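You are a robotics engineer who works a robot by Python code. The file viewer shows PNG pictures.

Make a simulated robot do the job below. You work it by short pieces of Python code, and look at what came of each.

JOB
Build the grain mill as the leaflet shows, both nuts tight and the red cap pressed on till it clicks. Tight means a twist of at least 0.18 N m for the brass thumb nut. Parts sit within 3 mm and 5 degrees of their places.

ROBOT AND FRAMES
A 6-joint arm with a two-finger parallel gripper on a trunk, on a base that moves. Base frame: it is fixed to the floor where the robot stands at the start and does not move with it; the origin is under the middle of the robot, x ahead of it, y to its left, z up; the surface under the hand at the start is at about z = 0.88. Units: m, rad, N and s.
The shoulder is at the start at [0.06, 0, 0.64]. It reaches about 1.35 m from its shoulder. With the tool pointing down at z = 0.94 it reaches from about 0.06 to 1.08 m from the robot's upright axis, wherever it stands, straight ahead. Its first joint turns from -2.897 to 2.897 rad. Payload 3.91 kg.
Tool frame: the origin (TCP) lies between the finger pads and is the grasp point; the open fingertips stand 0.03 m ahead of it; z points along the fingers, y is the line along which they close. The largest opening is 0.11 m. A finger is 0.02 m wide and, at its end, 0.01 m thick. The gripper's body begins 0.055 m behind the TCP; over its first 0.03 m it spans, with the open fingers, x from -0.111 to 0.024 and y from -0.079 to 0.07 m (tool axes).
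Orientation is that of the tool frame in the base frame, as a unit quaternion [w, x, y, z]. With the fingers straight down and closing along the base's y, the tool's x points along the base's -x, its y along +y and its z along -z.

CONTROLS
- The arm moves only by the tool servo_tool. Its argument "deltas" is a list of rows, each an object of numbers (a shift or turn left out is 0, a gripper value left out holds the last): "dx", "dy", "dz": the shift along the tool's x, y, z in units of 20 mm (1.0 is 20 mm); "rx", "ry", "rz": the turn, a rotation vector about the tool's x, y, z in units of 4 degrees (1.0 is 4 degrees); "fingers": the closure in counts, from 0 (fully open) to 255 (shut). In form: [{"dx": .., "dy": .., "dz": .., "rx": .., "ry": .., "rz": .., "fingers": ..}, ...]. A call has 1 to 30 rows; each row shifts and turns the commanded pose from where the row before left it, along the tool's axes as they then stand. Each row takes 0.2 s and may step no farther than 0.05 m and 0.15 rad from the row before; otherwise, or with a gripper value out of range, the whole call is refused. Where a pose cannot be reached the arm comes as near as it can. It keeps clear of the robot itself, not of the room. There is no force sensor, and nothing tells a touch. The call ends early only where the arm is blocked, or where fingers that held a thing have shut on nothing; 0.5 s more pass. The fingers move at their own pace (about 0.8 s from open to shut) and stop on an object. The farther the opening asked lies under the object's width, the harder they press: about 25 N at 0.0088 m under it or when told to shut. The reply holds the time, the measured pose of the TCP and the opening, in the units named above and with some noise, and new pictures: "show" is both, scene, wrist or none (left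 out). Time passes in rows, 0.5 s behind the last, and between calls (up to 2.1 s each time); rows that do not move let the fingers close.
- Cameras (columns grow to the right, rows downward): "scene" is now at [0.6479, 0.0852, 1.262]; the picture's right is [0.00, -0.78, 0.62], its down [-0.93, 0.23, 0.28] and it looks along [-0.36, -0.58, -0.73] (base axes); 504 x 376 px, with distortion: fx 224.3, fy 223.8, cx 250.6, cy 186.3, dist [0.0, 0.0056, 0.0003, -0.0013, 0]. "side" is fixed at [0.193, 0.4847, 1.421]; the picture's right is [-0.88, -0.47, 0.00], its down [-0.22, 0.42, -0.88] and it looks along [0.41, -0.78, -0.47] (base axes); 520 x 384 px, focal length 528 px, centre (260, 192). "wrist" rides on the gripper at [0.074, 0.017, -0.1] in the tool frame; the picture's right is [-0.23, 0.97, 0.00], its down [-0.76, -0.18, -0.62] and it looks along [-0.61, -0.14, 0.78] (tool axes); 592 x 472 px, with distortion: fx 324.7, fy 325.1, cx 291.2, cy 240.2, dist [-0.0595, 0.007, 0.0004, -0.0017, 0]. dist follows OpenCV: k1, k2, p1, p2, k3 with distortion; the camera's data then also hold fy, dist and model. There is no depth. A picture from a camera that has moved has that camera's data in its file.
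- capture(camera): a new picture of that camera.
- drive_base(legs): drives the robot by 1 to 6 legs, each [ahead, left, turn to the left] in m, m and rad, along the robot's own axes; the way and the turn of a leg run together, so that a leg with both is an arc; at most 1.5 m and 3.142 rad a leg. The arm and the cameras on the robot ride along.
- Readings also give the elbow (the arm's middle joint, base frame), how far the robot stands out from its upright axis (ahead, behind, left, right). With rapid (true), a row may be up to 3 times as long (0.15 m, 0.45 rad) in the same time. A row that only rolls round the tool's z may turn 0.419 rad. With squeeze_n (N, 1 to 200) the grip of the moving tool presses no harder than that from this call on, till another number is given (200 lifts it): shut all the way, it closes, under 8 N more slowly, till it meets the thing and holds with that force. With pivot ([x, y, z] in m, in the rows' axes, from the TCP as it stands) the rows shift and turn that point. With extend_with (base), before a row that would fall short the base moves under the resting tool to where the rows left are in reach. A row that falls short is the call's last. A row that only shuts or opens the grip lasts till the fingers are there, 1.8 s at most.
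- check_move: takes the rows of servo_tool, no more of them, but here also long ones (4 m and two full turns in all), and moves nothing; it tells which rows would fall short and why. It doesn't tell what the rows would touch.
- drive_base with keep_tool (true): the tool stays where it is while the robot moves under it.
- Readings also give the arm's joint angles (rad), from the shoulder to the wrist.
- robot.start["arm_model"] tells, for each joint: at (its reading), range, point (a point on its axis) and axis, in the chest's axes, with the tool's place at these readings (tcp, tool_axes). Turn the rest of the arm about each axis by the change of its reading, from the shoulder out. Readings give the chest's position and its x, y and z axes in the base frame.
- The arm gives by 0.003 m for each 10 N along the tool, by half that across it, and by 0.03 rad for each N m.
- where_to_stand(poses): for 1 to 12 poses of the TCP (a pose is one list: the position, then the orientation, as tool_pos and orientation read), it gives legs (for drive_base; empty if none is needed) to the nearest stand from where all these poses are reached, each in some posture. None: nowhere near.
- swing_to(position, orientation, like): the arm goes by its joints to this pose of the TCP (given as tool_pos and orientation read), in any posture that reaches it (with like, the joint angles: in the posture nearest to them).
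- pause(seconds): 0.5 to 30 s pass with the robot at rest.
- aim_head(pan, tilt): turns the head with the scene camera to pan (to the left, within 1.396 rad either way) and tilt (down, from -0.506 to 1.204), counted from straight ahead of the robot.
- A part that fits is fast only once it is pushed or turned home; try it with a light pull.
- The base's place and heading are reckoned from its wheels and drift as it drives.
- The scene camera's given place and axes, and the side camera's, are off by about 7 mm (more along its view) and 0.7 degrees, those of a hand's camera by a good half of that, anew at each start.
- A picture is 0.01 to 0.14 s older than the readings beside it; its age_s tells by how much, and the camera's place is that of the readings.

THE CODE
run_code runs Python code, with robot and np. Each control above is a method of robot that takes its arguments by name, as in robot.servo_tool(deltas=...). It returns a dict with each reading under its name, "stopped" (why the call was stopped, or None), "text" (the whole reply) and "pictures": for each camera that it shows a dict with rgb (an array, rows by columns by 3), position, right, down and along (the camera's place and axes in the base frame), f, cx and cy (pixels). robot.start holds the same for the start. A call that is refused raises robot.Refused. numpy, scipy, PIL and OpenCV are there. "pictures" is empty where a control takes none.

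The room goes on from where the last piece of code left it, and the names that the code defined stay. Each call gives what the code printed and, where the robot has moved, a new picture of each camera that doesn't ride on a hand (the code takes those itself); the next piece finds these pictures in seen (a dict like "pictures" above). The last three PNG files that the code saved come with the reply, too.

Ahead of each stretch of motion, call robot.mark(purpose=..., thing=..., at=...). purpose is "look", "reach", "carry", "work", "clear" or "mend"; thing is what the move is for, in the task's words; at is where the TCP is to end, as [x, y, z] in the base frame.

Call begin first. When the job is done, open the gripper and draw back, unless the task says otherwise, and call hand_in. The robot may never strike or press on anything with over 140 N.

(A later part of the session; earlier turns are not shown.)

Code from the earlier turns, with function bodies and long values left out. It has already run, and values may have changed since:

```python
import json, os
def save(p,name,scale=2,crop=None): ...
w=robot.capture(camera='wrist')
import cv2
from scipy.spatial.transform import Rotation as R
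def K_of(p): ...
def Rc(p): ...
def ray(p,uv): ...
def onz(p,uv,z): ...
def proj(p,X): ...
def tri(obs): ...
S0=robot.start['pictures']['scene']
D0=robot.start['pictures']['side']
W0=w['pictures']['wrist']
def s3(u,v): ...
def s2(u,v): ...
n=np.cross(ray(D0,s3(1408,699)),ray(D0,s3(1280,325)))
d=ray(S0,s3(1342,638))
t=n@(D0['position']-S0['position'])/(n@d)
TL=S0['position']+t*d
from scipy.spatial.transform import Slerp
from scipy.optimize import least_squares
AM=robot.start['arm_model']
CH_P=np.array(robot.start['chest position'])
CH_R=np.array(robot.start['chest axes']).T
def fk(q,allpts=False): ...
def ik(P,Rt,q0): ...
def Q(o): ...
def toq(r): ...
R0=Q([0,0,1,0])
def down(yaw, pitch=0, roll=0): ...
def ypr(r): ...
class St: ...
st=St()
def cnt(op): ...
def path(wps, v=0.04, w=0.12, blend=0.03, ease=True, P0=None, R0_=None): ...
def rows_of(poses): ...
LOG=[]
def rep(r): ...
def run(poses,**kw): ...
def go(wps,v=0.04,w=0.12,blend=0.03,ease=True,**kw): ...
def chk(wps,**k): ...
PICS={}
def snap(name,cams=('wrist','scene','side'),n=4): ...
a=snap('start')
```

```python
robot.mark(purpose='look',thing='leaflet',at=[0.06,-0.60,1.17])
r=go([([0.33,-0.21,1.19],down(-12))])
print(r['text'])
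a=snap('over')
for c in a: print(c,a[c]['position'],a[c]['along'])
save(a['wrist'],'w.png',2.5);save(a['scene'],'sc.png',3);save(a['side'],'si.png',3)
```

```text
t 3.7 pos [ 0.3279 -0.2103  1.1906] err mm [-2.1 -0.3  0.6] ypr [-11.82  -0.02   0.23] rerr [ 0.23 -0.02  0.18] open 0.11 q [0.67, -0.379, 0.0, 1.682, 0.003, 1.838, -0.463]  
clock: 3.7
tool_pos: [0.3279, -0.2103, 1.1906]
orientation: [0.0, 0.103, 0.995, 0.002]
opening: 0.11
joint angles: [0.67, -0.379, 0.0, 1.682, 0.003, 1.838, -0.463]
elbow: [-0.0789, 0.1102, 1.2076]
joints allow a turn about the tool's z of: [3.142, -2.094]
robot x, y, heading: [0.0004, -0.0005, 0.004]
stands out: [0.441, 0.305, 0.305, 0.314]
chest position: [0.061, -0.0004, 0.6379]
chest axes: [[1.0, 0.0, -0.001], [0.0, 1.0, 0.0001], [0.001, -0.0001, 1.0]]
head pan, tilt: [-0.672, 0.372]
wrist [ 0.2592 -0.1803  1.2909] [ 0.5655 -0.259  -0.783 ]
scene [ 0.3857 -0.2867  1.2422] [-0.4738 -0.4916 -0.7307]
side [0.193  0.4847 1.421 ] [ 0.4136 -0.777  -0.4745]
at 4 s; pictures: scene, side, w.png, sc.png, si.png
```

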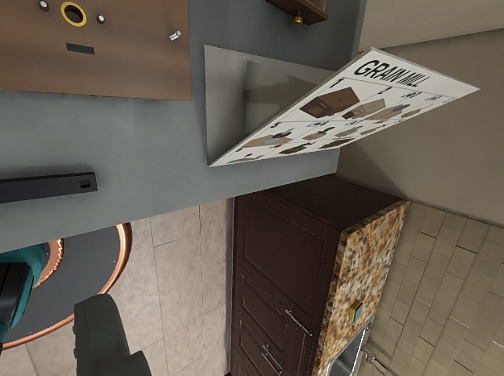

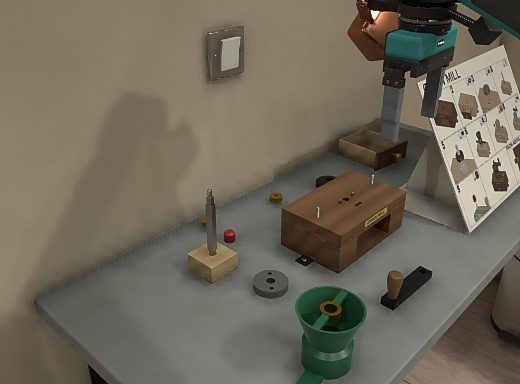

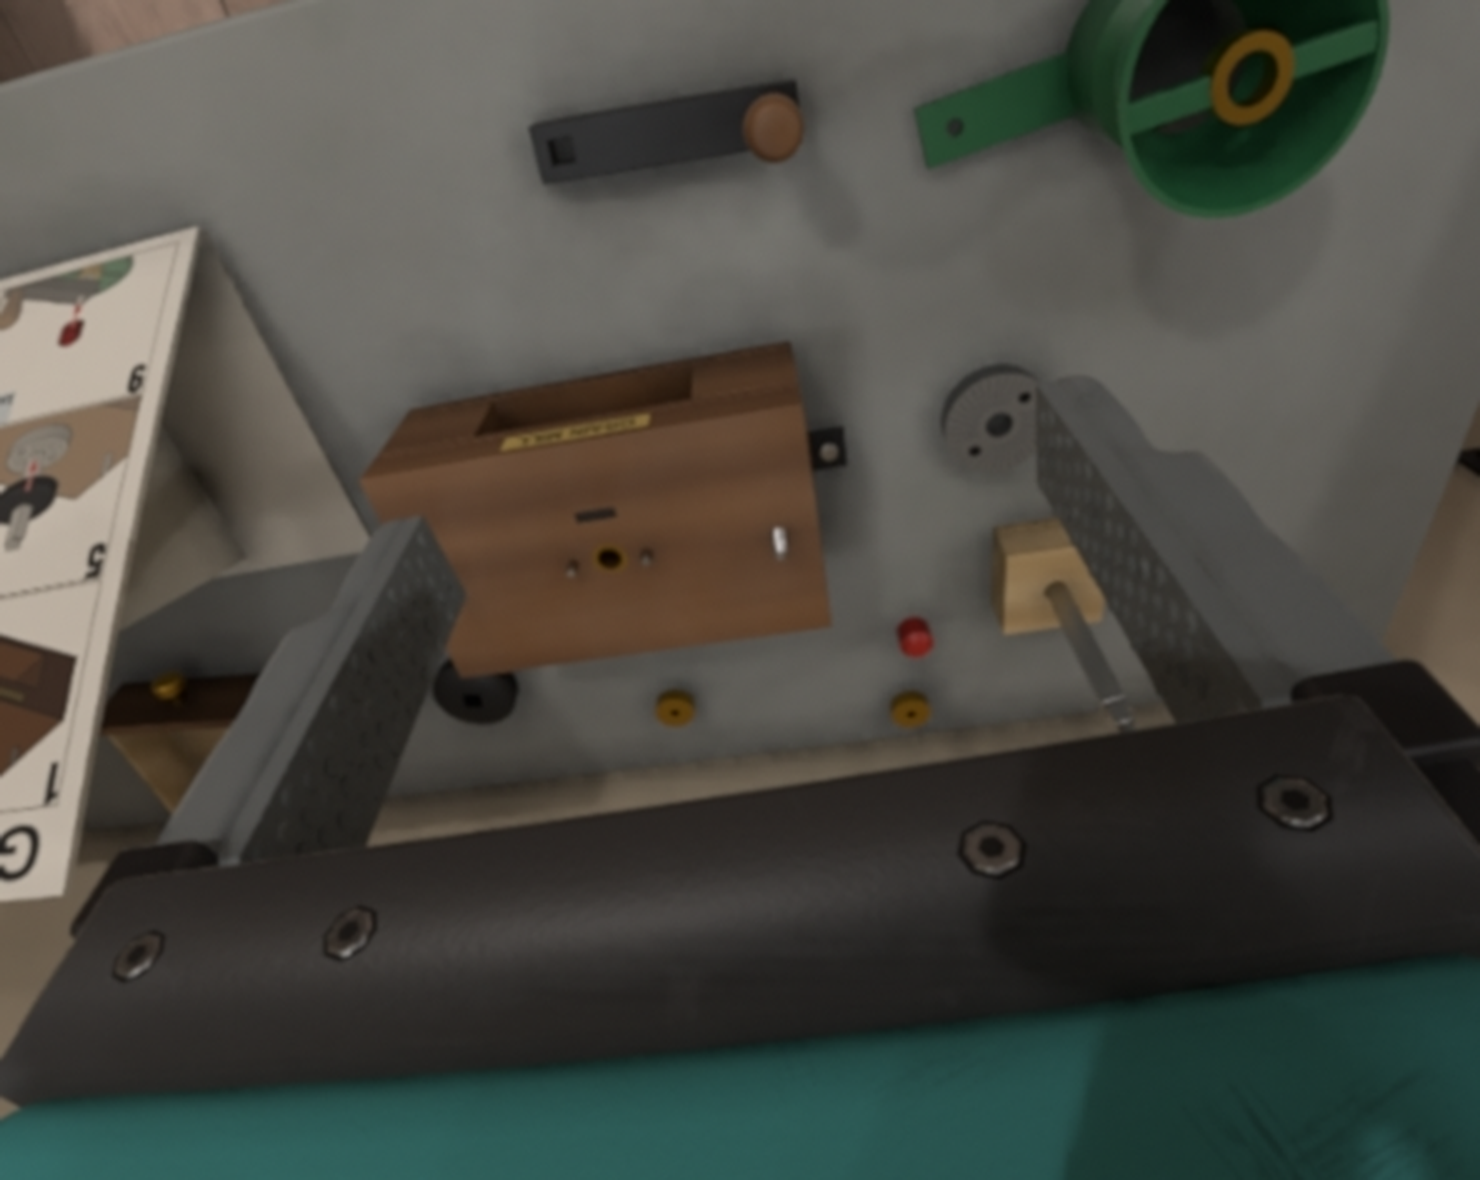

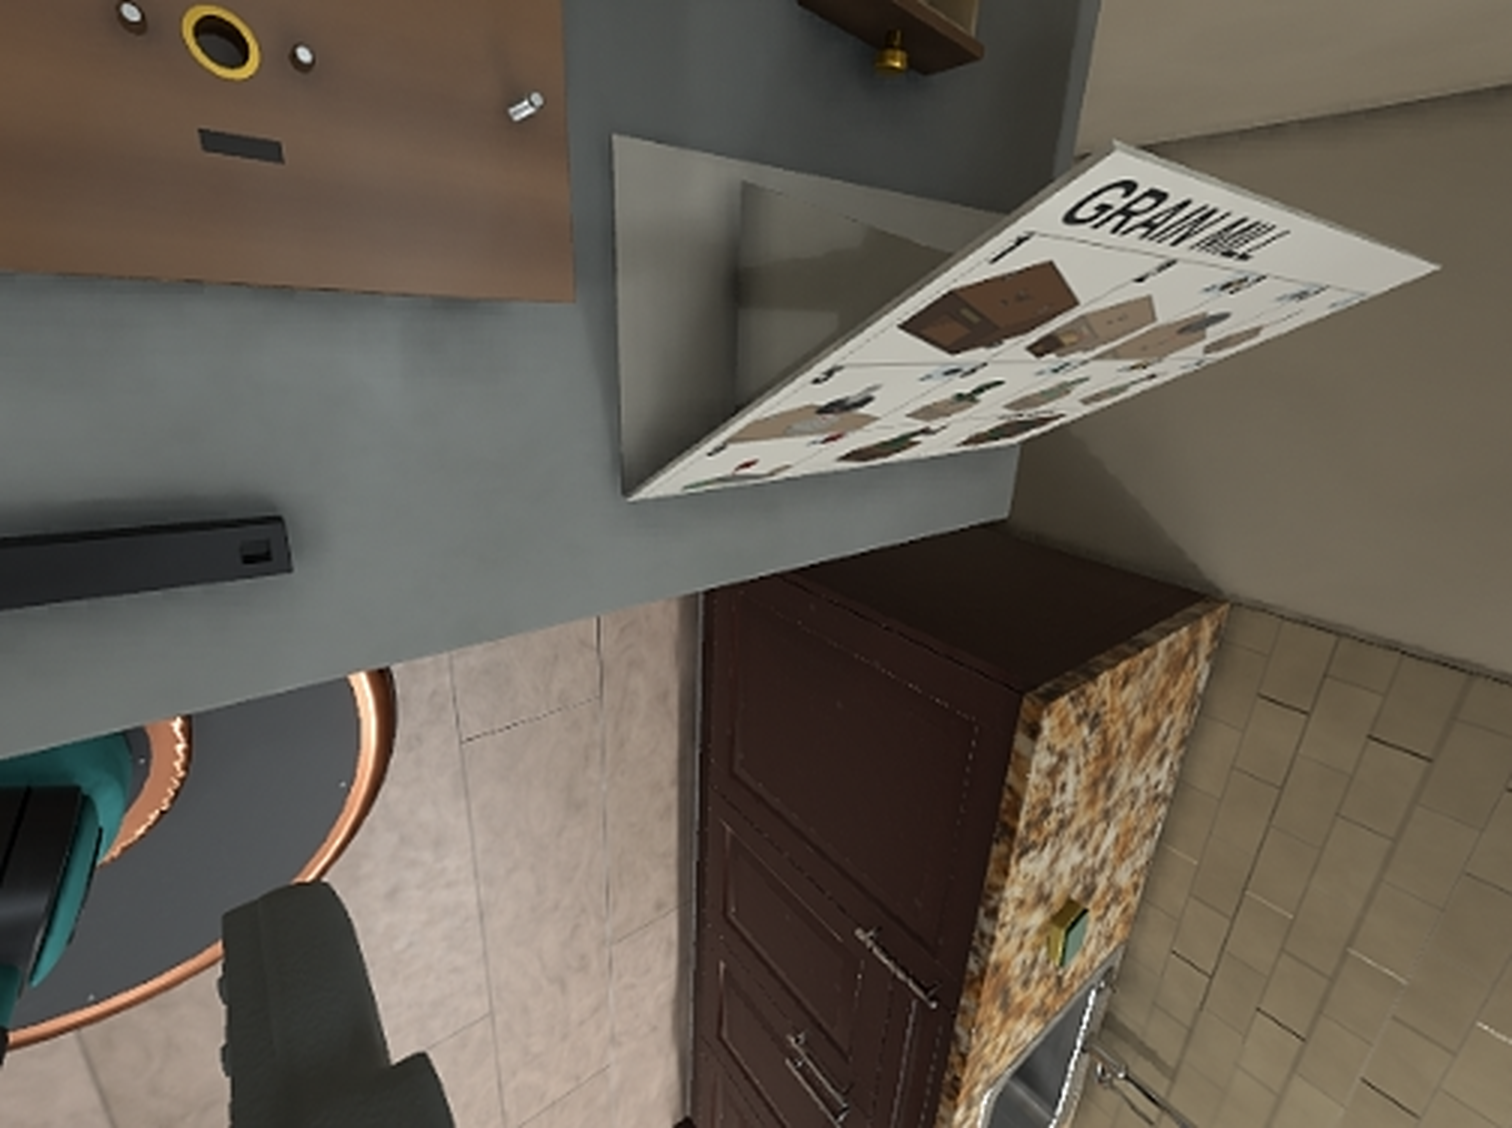

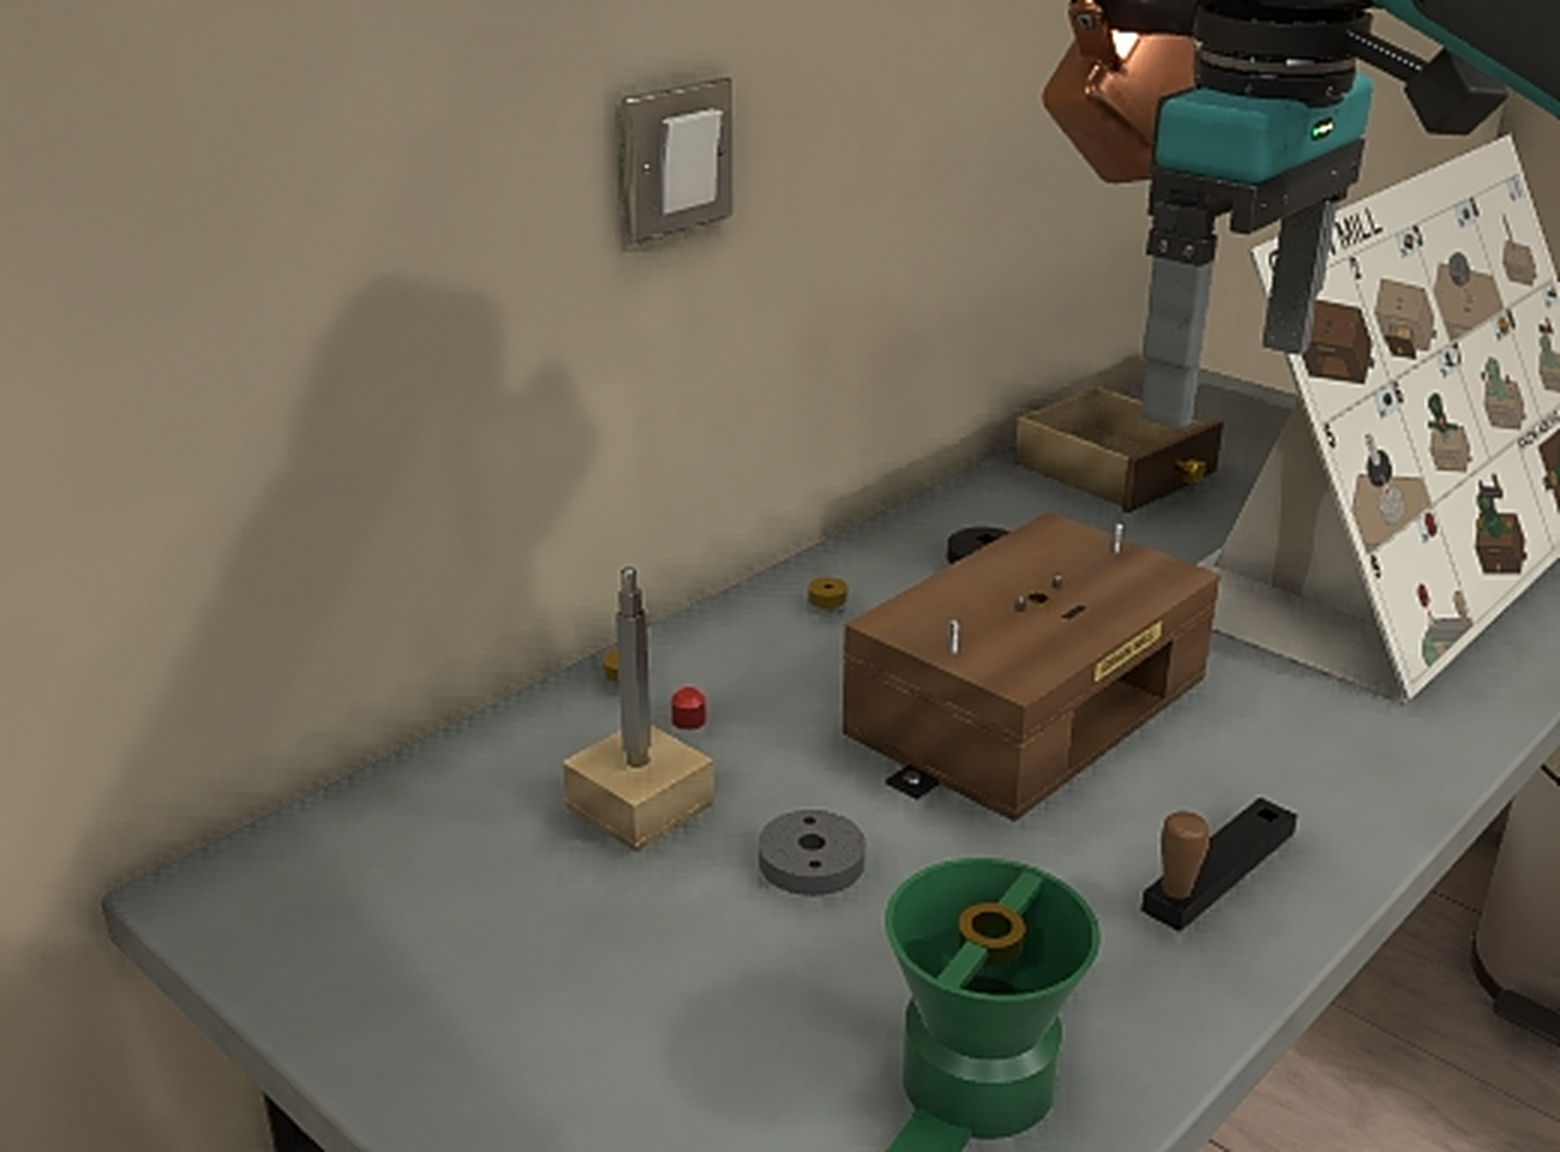

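```python
robot.mark(purpose='look',thing='leaflet',at=[0.03,-0.63,1.09])
chk([([0.03,-0.63,1.09],down(-13,48))])
r=go([([0.03,-0.63,1.09],down(-13,48))])
r=robot.aim_head(pan=0,tilt=-0.15);rep(r)
a=snap('leaf',cams=('wrist','scene'),n=8)
for c in a: print(c,a[c]['position'],a[c]['along'],a[c]['R'].inv().apply(a[c]['position']-a[c]['P']))
save(a['wrist']['rgb'][::-1,::-1],'w.png',2.5);save(a['scene'],'sc.png',3.5)
```

```text
15 rows
every row is in reach
q end [ 1.8622  0.0441  0.      1.6181  0.8356  1.5574 -1.6819] elbow [ 0.0393 -0.0696  1.231 ] wrist [-0.1185 -0.5956  1.2271]
t 8.0 pos [ 0.0267 -0.6305  1.0886] err mm [-3.3 -0.5 -1.4] ypr [-13.03  48.11   0.15] rerr [ 0.08 -0.13  0.09] open 0.11 q [1.868, 0.044, 0.0, 1.614, 0.838, 1.566, -1.684]  
t 9.4 pos [ 0.0267 -0.6305  1.0887] err mm [-3.3 -0.5 -1.3] ypr [-12.95  48.21   0.26] rerr [ 0.12 -0.24  0.24] open 0.11 q [1.868, 0.044, 0.0, 1.614, 0.838, 1.566, -1.684]  
wrist [-0.089  -0.5861  1.1023] [ 0.9313 -0.3573 -0.0707] [ 0.0716  0.0178 -0.1005]
scene [ 0.0823 -0.6428  1.2071] [ 0.8161 -0.1842 -0.5478] [-0.1262  0.0006 -0.0364]
at 9 s; pictures: scene, side, w.png, sc.png
```

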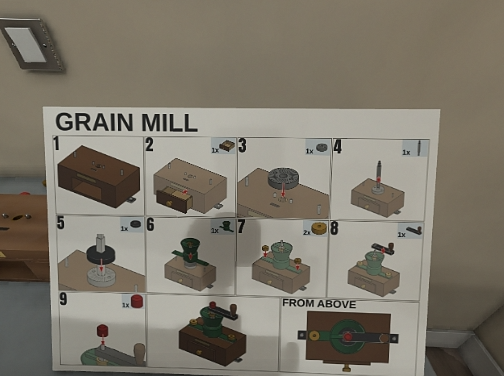

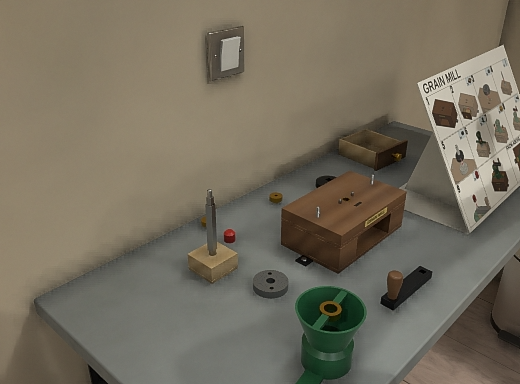

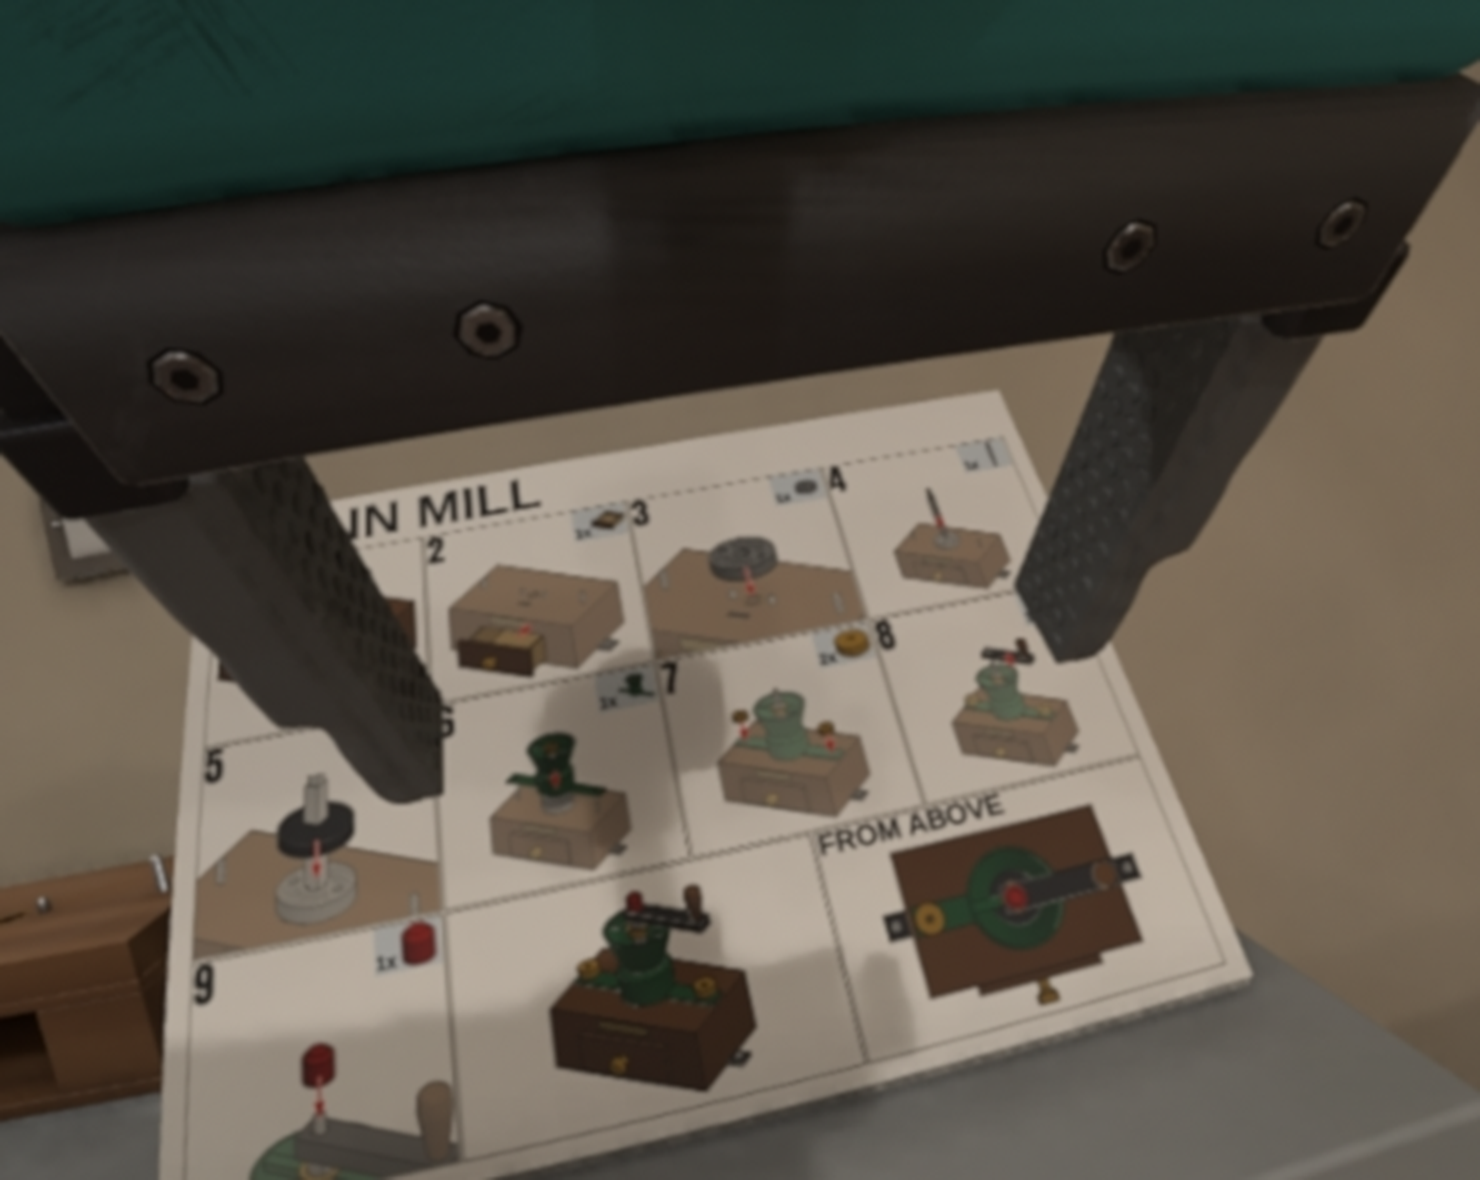

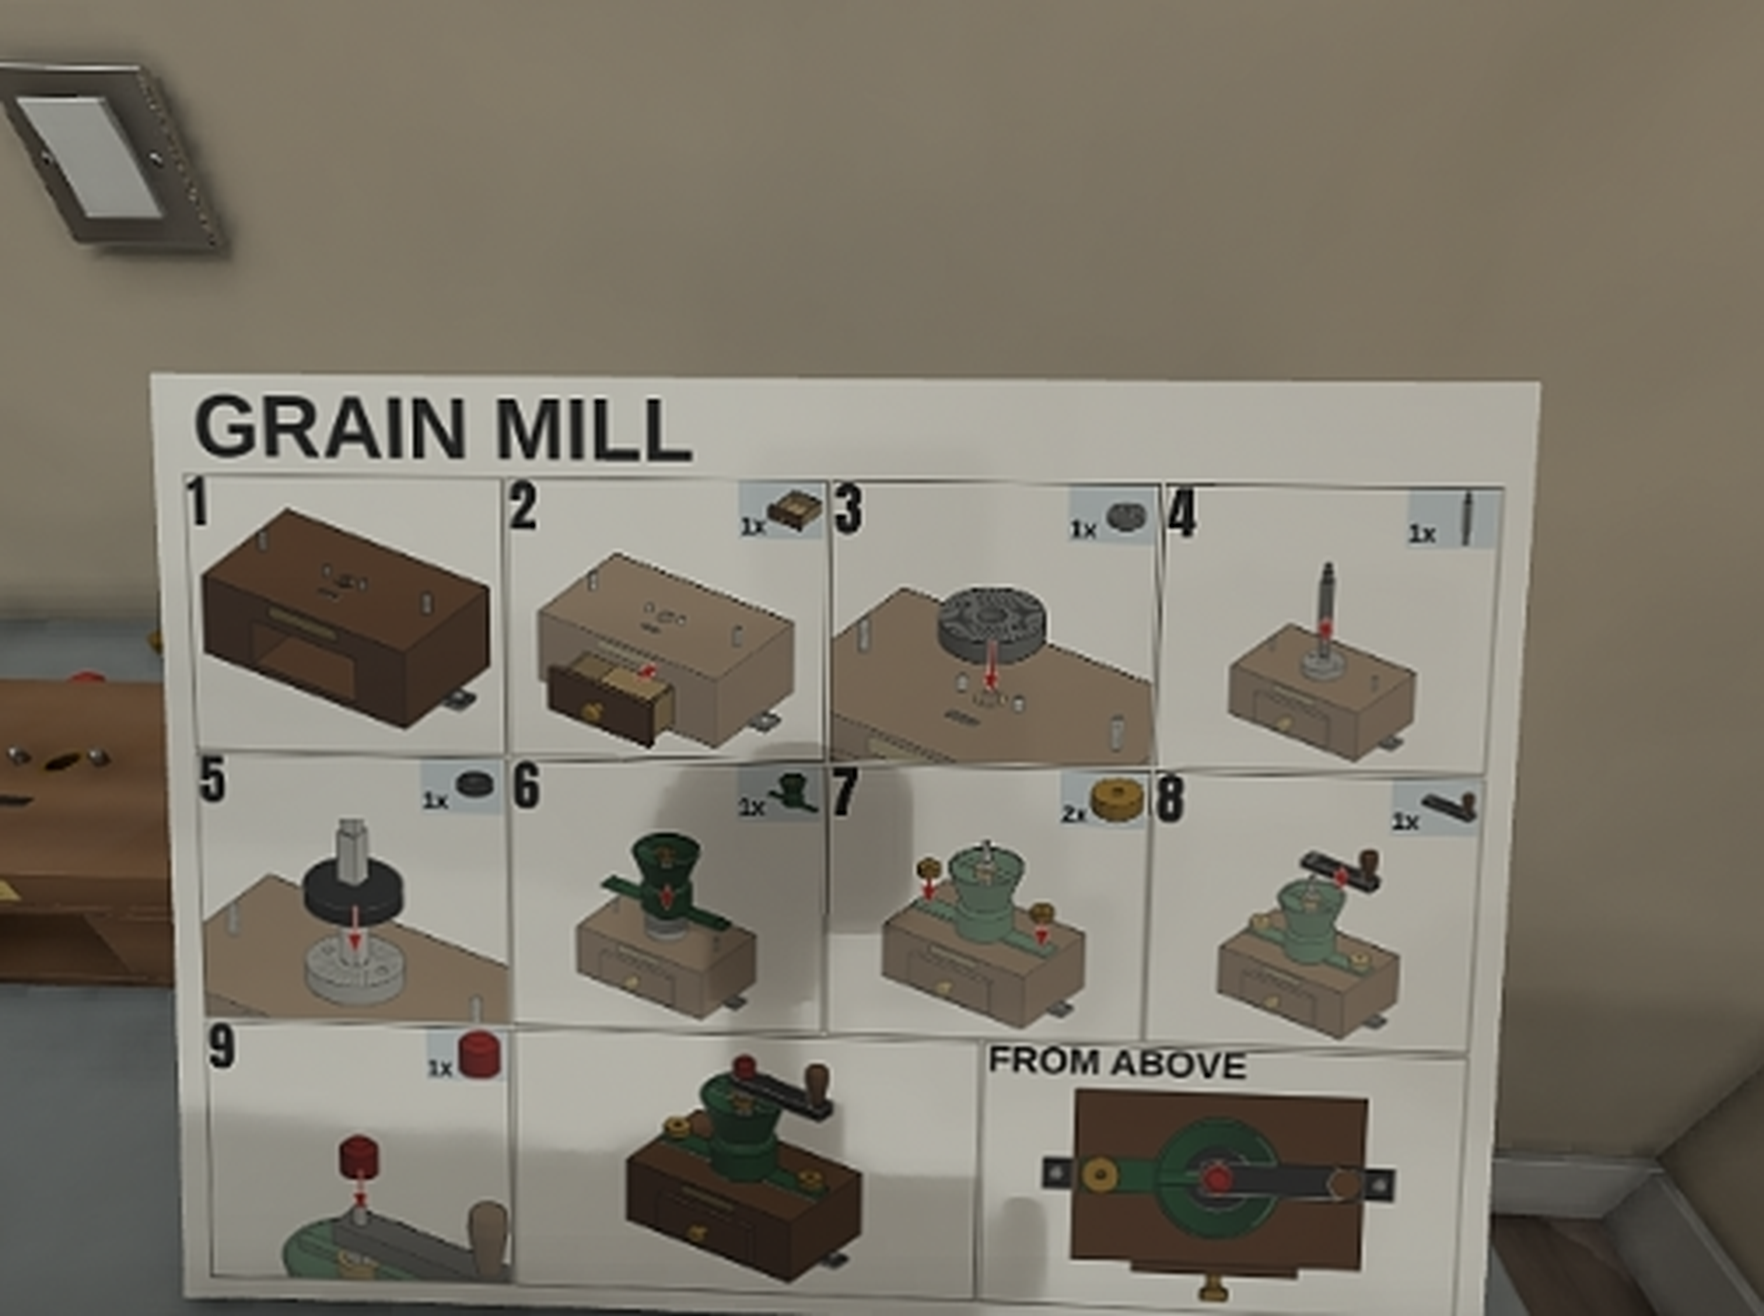

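```python
p=PICS['leaf']['scene']
def bright(p,g=0.7,mx=None):
    x=p['rgbf'] if 'rgbf' in p else p['rgb'].astype(float)
    return (np.clip(x/(mx or 255),0,1)**g*255).astype(np.uint8)
save(bright(p,.7,200),'a.png',8,(235,135,432,222));save(bright(p,.7,200),'b.png',8,(55,215,240,370));save(bright(p,.7,200),'c.png',8,(235,218,428,376))
print(r['text'])
```

```text
clock: 9.4
tool_pos: [0.0267, -0.6305, 1.0887]
orientation: [0.406, 0.102, 0.907, -0.044]
opening: 0.11
joint angles: [1.868, 0.044, 0.0, 1.614, 0.838, 1.566, -1.684]
elbow: [0.0429, -0.0694, 1.2313]
robot x, y, heading: [0.0004, -0.0005, 0.004]
stands out: [0.305, 0.305, 0.305, 0.7]
chest position: [0.06, -0.0022, 0.6399]
chest axes: [[1.0, 0.0, -0.0004], [0.0, 1.0, 0.0022], [0.0004, -0.0022, 1.0]]
head pan, tilt: [0.0, -0.152]
at 9 s; pictures: a.png, b.png, c.png
```

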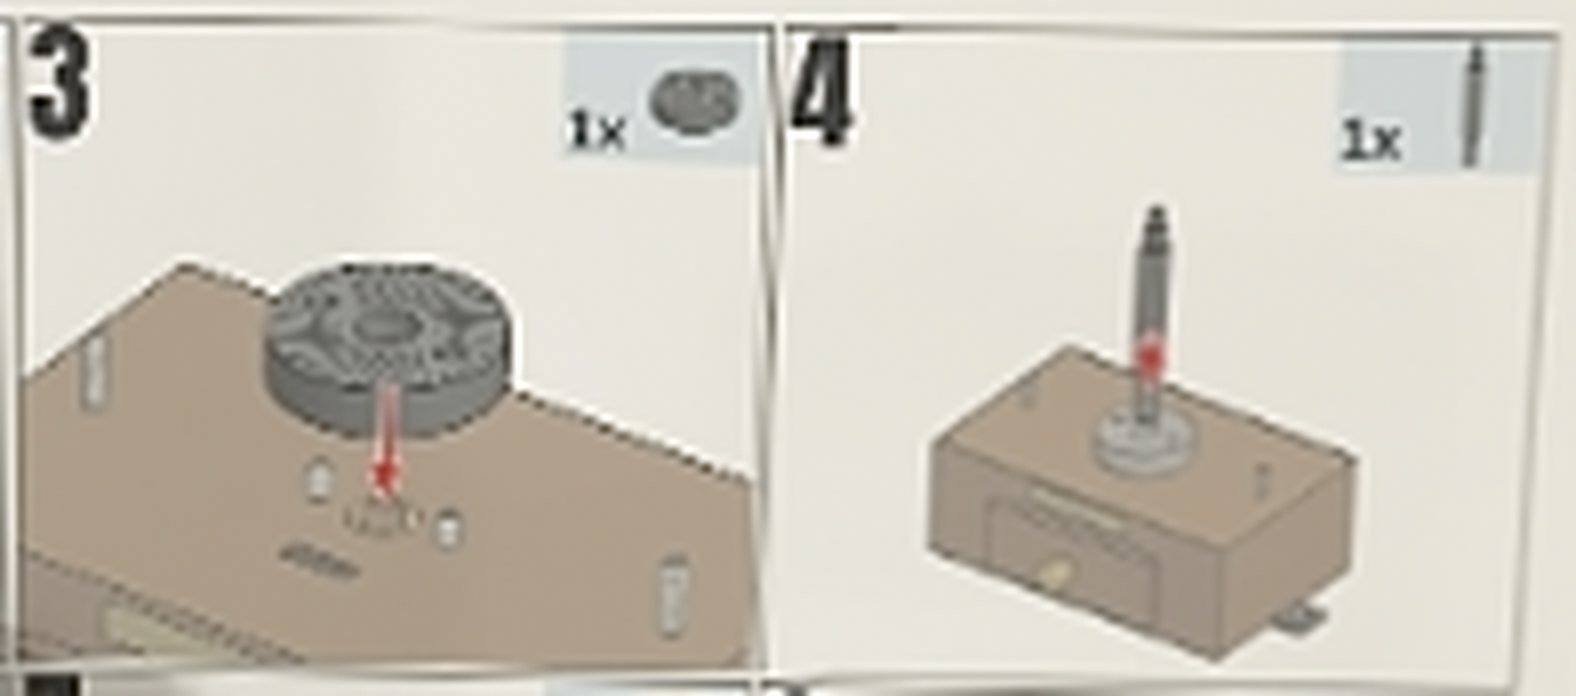

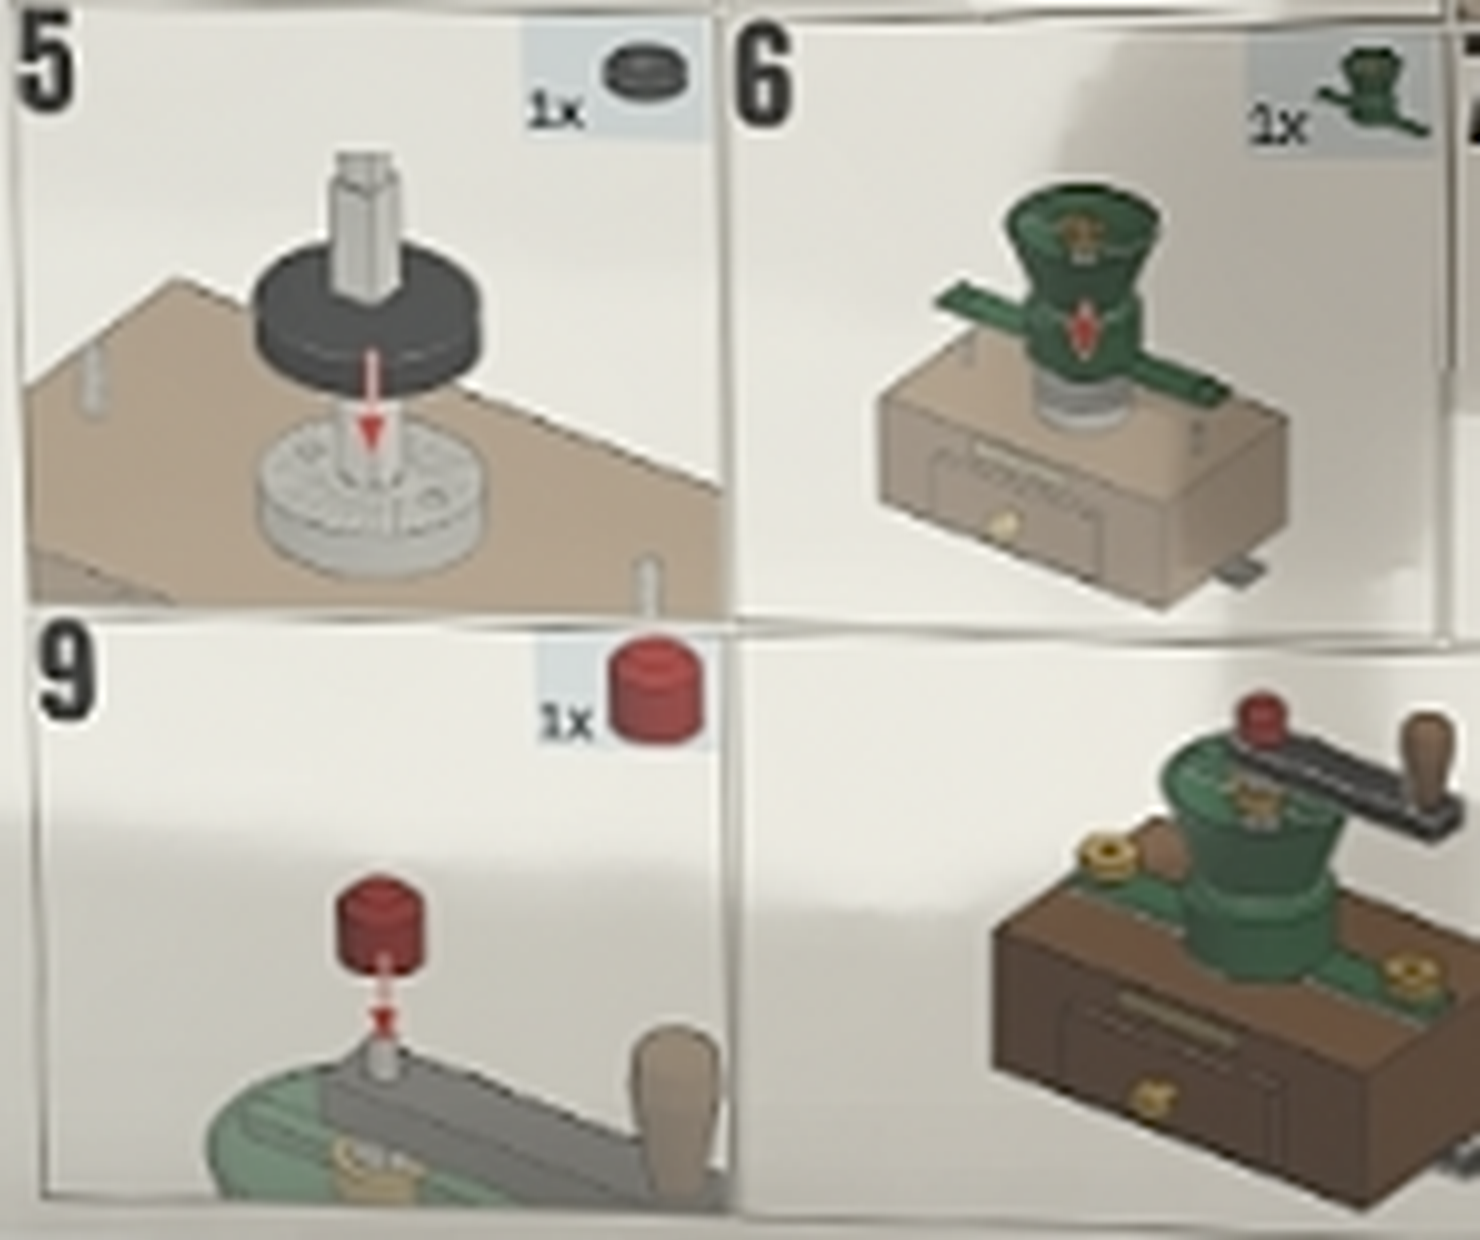

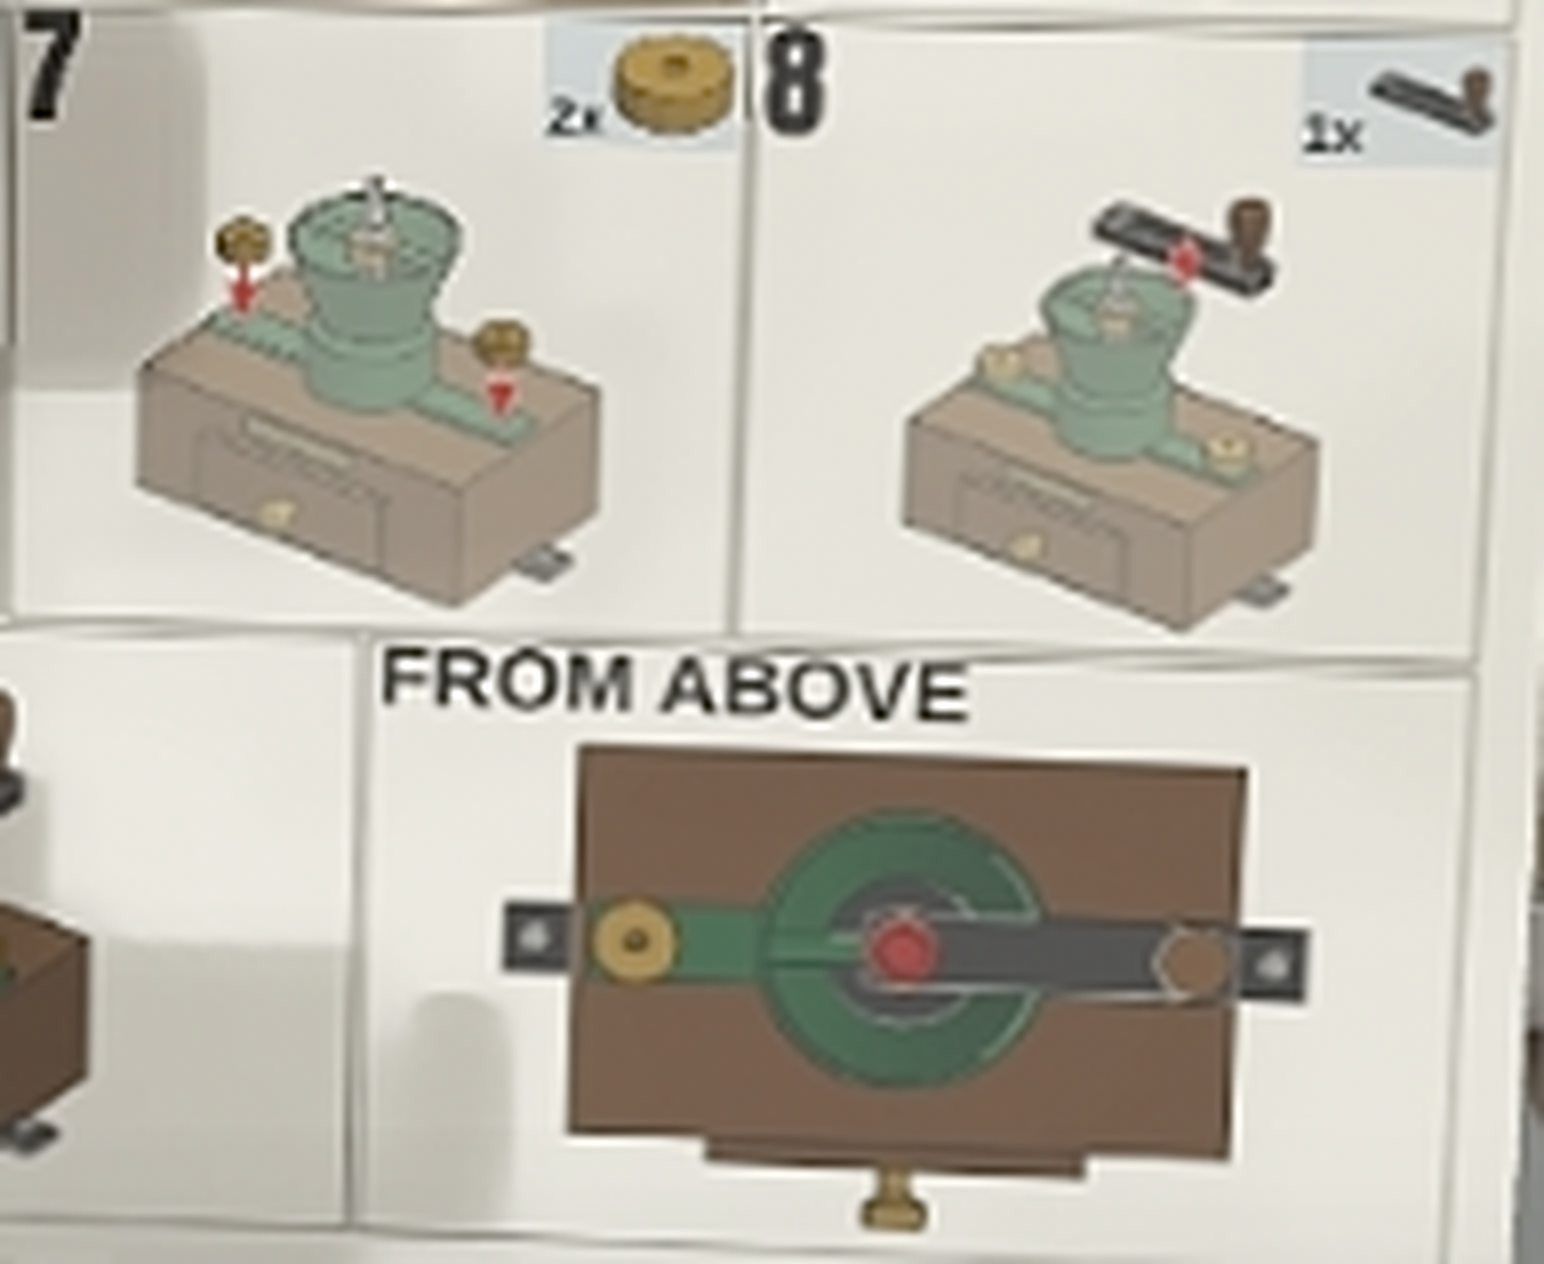

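```python
for n in PICS:
    a=PICS[n];W=a['wrist'];S=a['scene']
    print(n,'scene in wrist',(S['position']-W['position'])@Rc(W),np.degrees(R.from_matrix(Rc(W).T@Rc(S)).as_rotvec()))
    print('   wrist in tool',W['R'].inv().apply(W['position']-W['P']),np.degrees((W['R'].inv()*R.from_matrix(Rc(W))).as_rotvec()))
    print('   scene in tool',W['R'].inv().apply(S['position']-W['P']))
    print('   ypr by wrist cam',ypr(R.from_matrix(Rc(W)@Rc(PICS['start']['wrist']).T)*R0), ypr(W['R']))
for l in LOG:
    p,r_=fk(l[6]);print(p-l[3],p-l[1],ypr(r_))
print(os.listdir('pics')[:10])
```

```text
start scene in wrist [-0.0436  0.095   0.1386] [-50.5963 -71.3138 136.4272]
   wrist in tool [ 0.0742  0.0165 -0.1003] [-27.39   -34.4416  98.7912]
   scene in tool [-0.0723 -0.0624 -0.0508]
   ypr by wrist cam [ 0. -0.  0.] [ 0. -0.  0.]
over scene in wrist [-0.0436  0.0947  0.1372] [-50.5852 -71.4386 136.5717]
   wrist in tool [ 0.0734  0.0157 -0.1002] [-27.3761 -34.51    98.5966]
   scene in tool [-0.0722 -0.0627 -0.0519]
   ypr by wrist cam [-11.665    0.0115   0.1143] [-11.8201  -0.0236   0.2279]
leaf scene in wrist [0.0284 0.1141 0.1724] [  7.7977 -43.2603 162.1373]
   wrist in tool [ 0.0716  0.0178 -0.1005] [-27.2358 -34.5501  98.7233]
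   scene in tool [-0.1262  0.0006 -0.0364]
   ypr by wrist cam [-12.9319  48.168    0.0763] [-12.9486  48.2098   0.2587]
[-0.0015 -0.0003  0.0025] [-0.0036 -0.0006  0.0031] [-11.8171   0.1008   0.1326]
[0.0003 0.0017 0.0042] [-0.003   0.0012  0.0028] [-12.8832  48.177   -0.0202]
[0.0003 0.0017 0.0041] [-0.003   0.0012  0.0028] [-12.8832  48.177   -0.0202]
['001_scene.png', '012_side.png', '014_side.png', '022_scene.json', '046_scene.json', '034_wrist.json', '007_wrist.png', '040_wrist.png', '005_wrist.json', '047_scene.json']
at 9 s; pictures: none, as the robot has not moved
```

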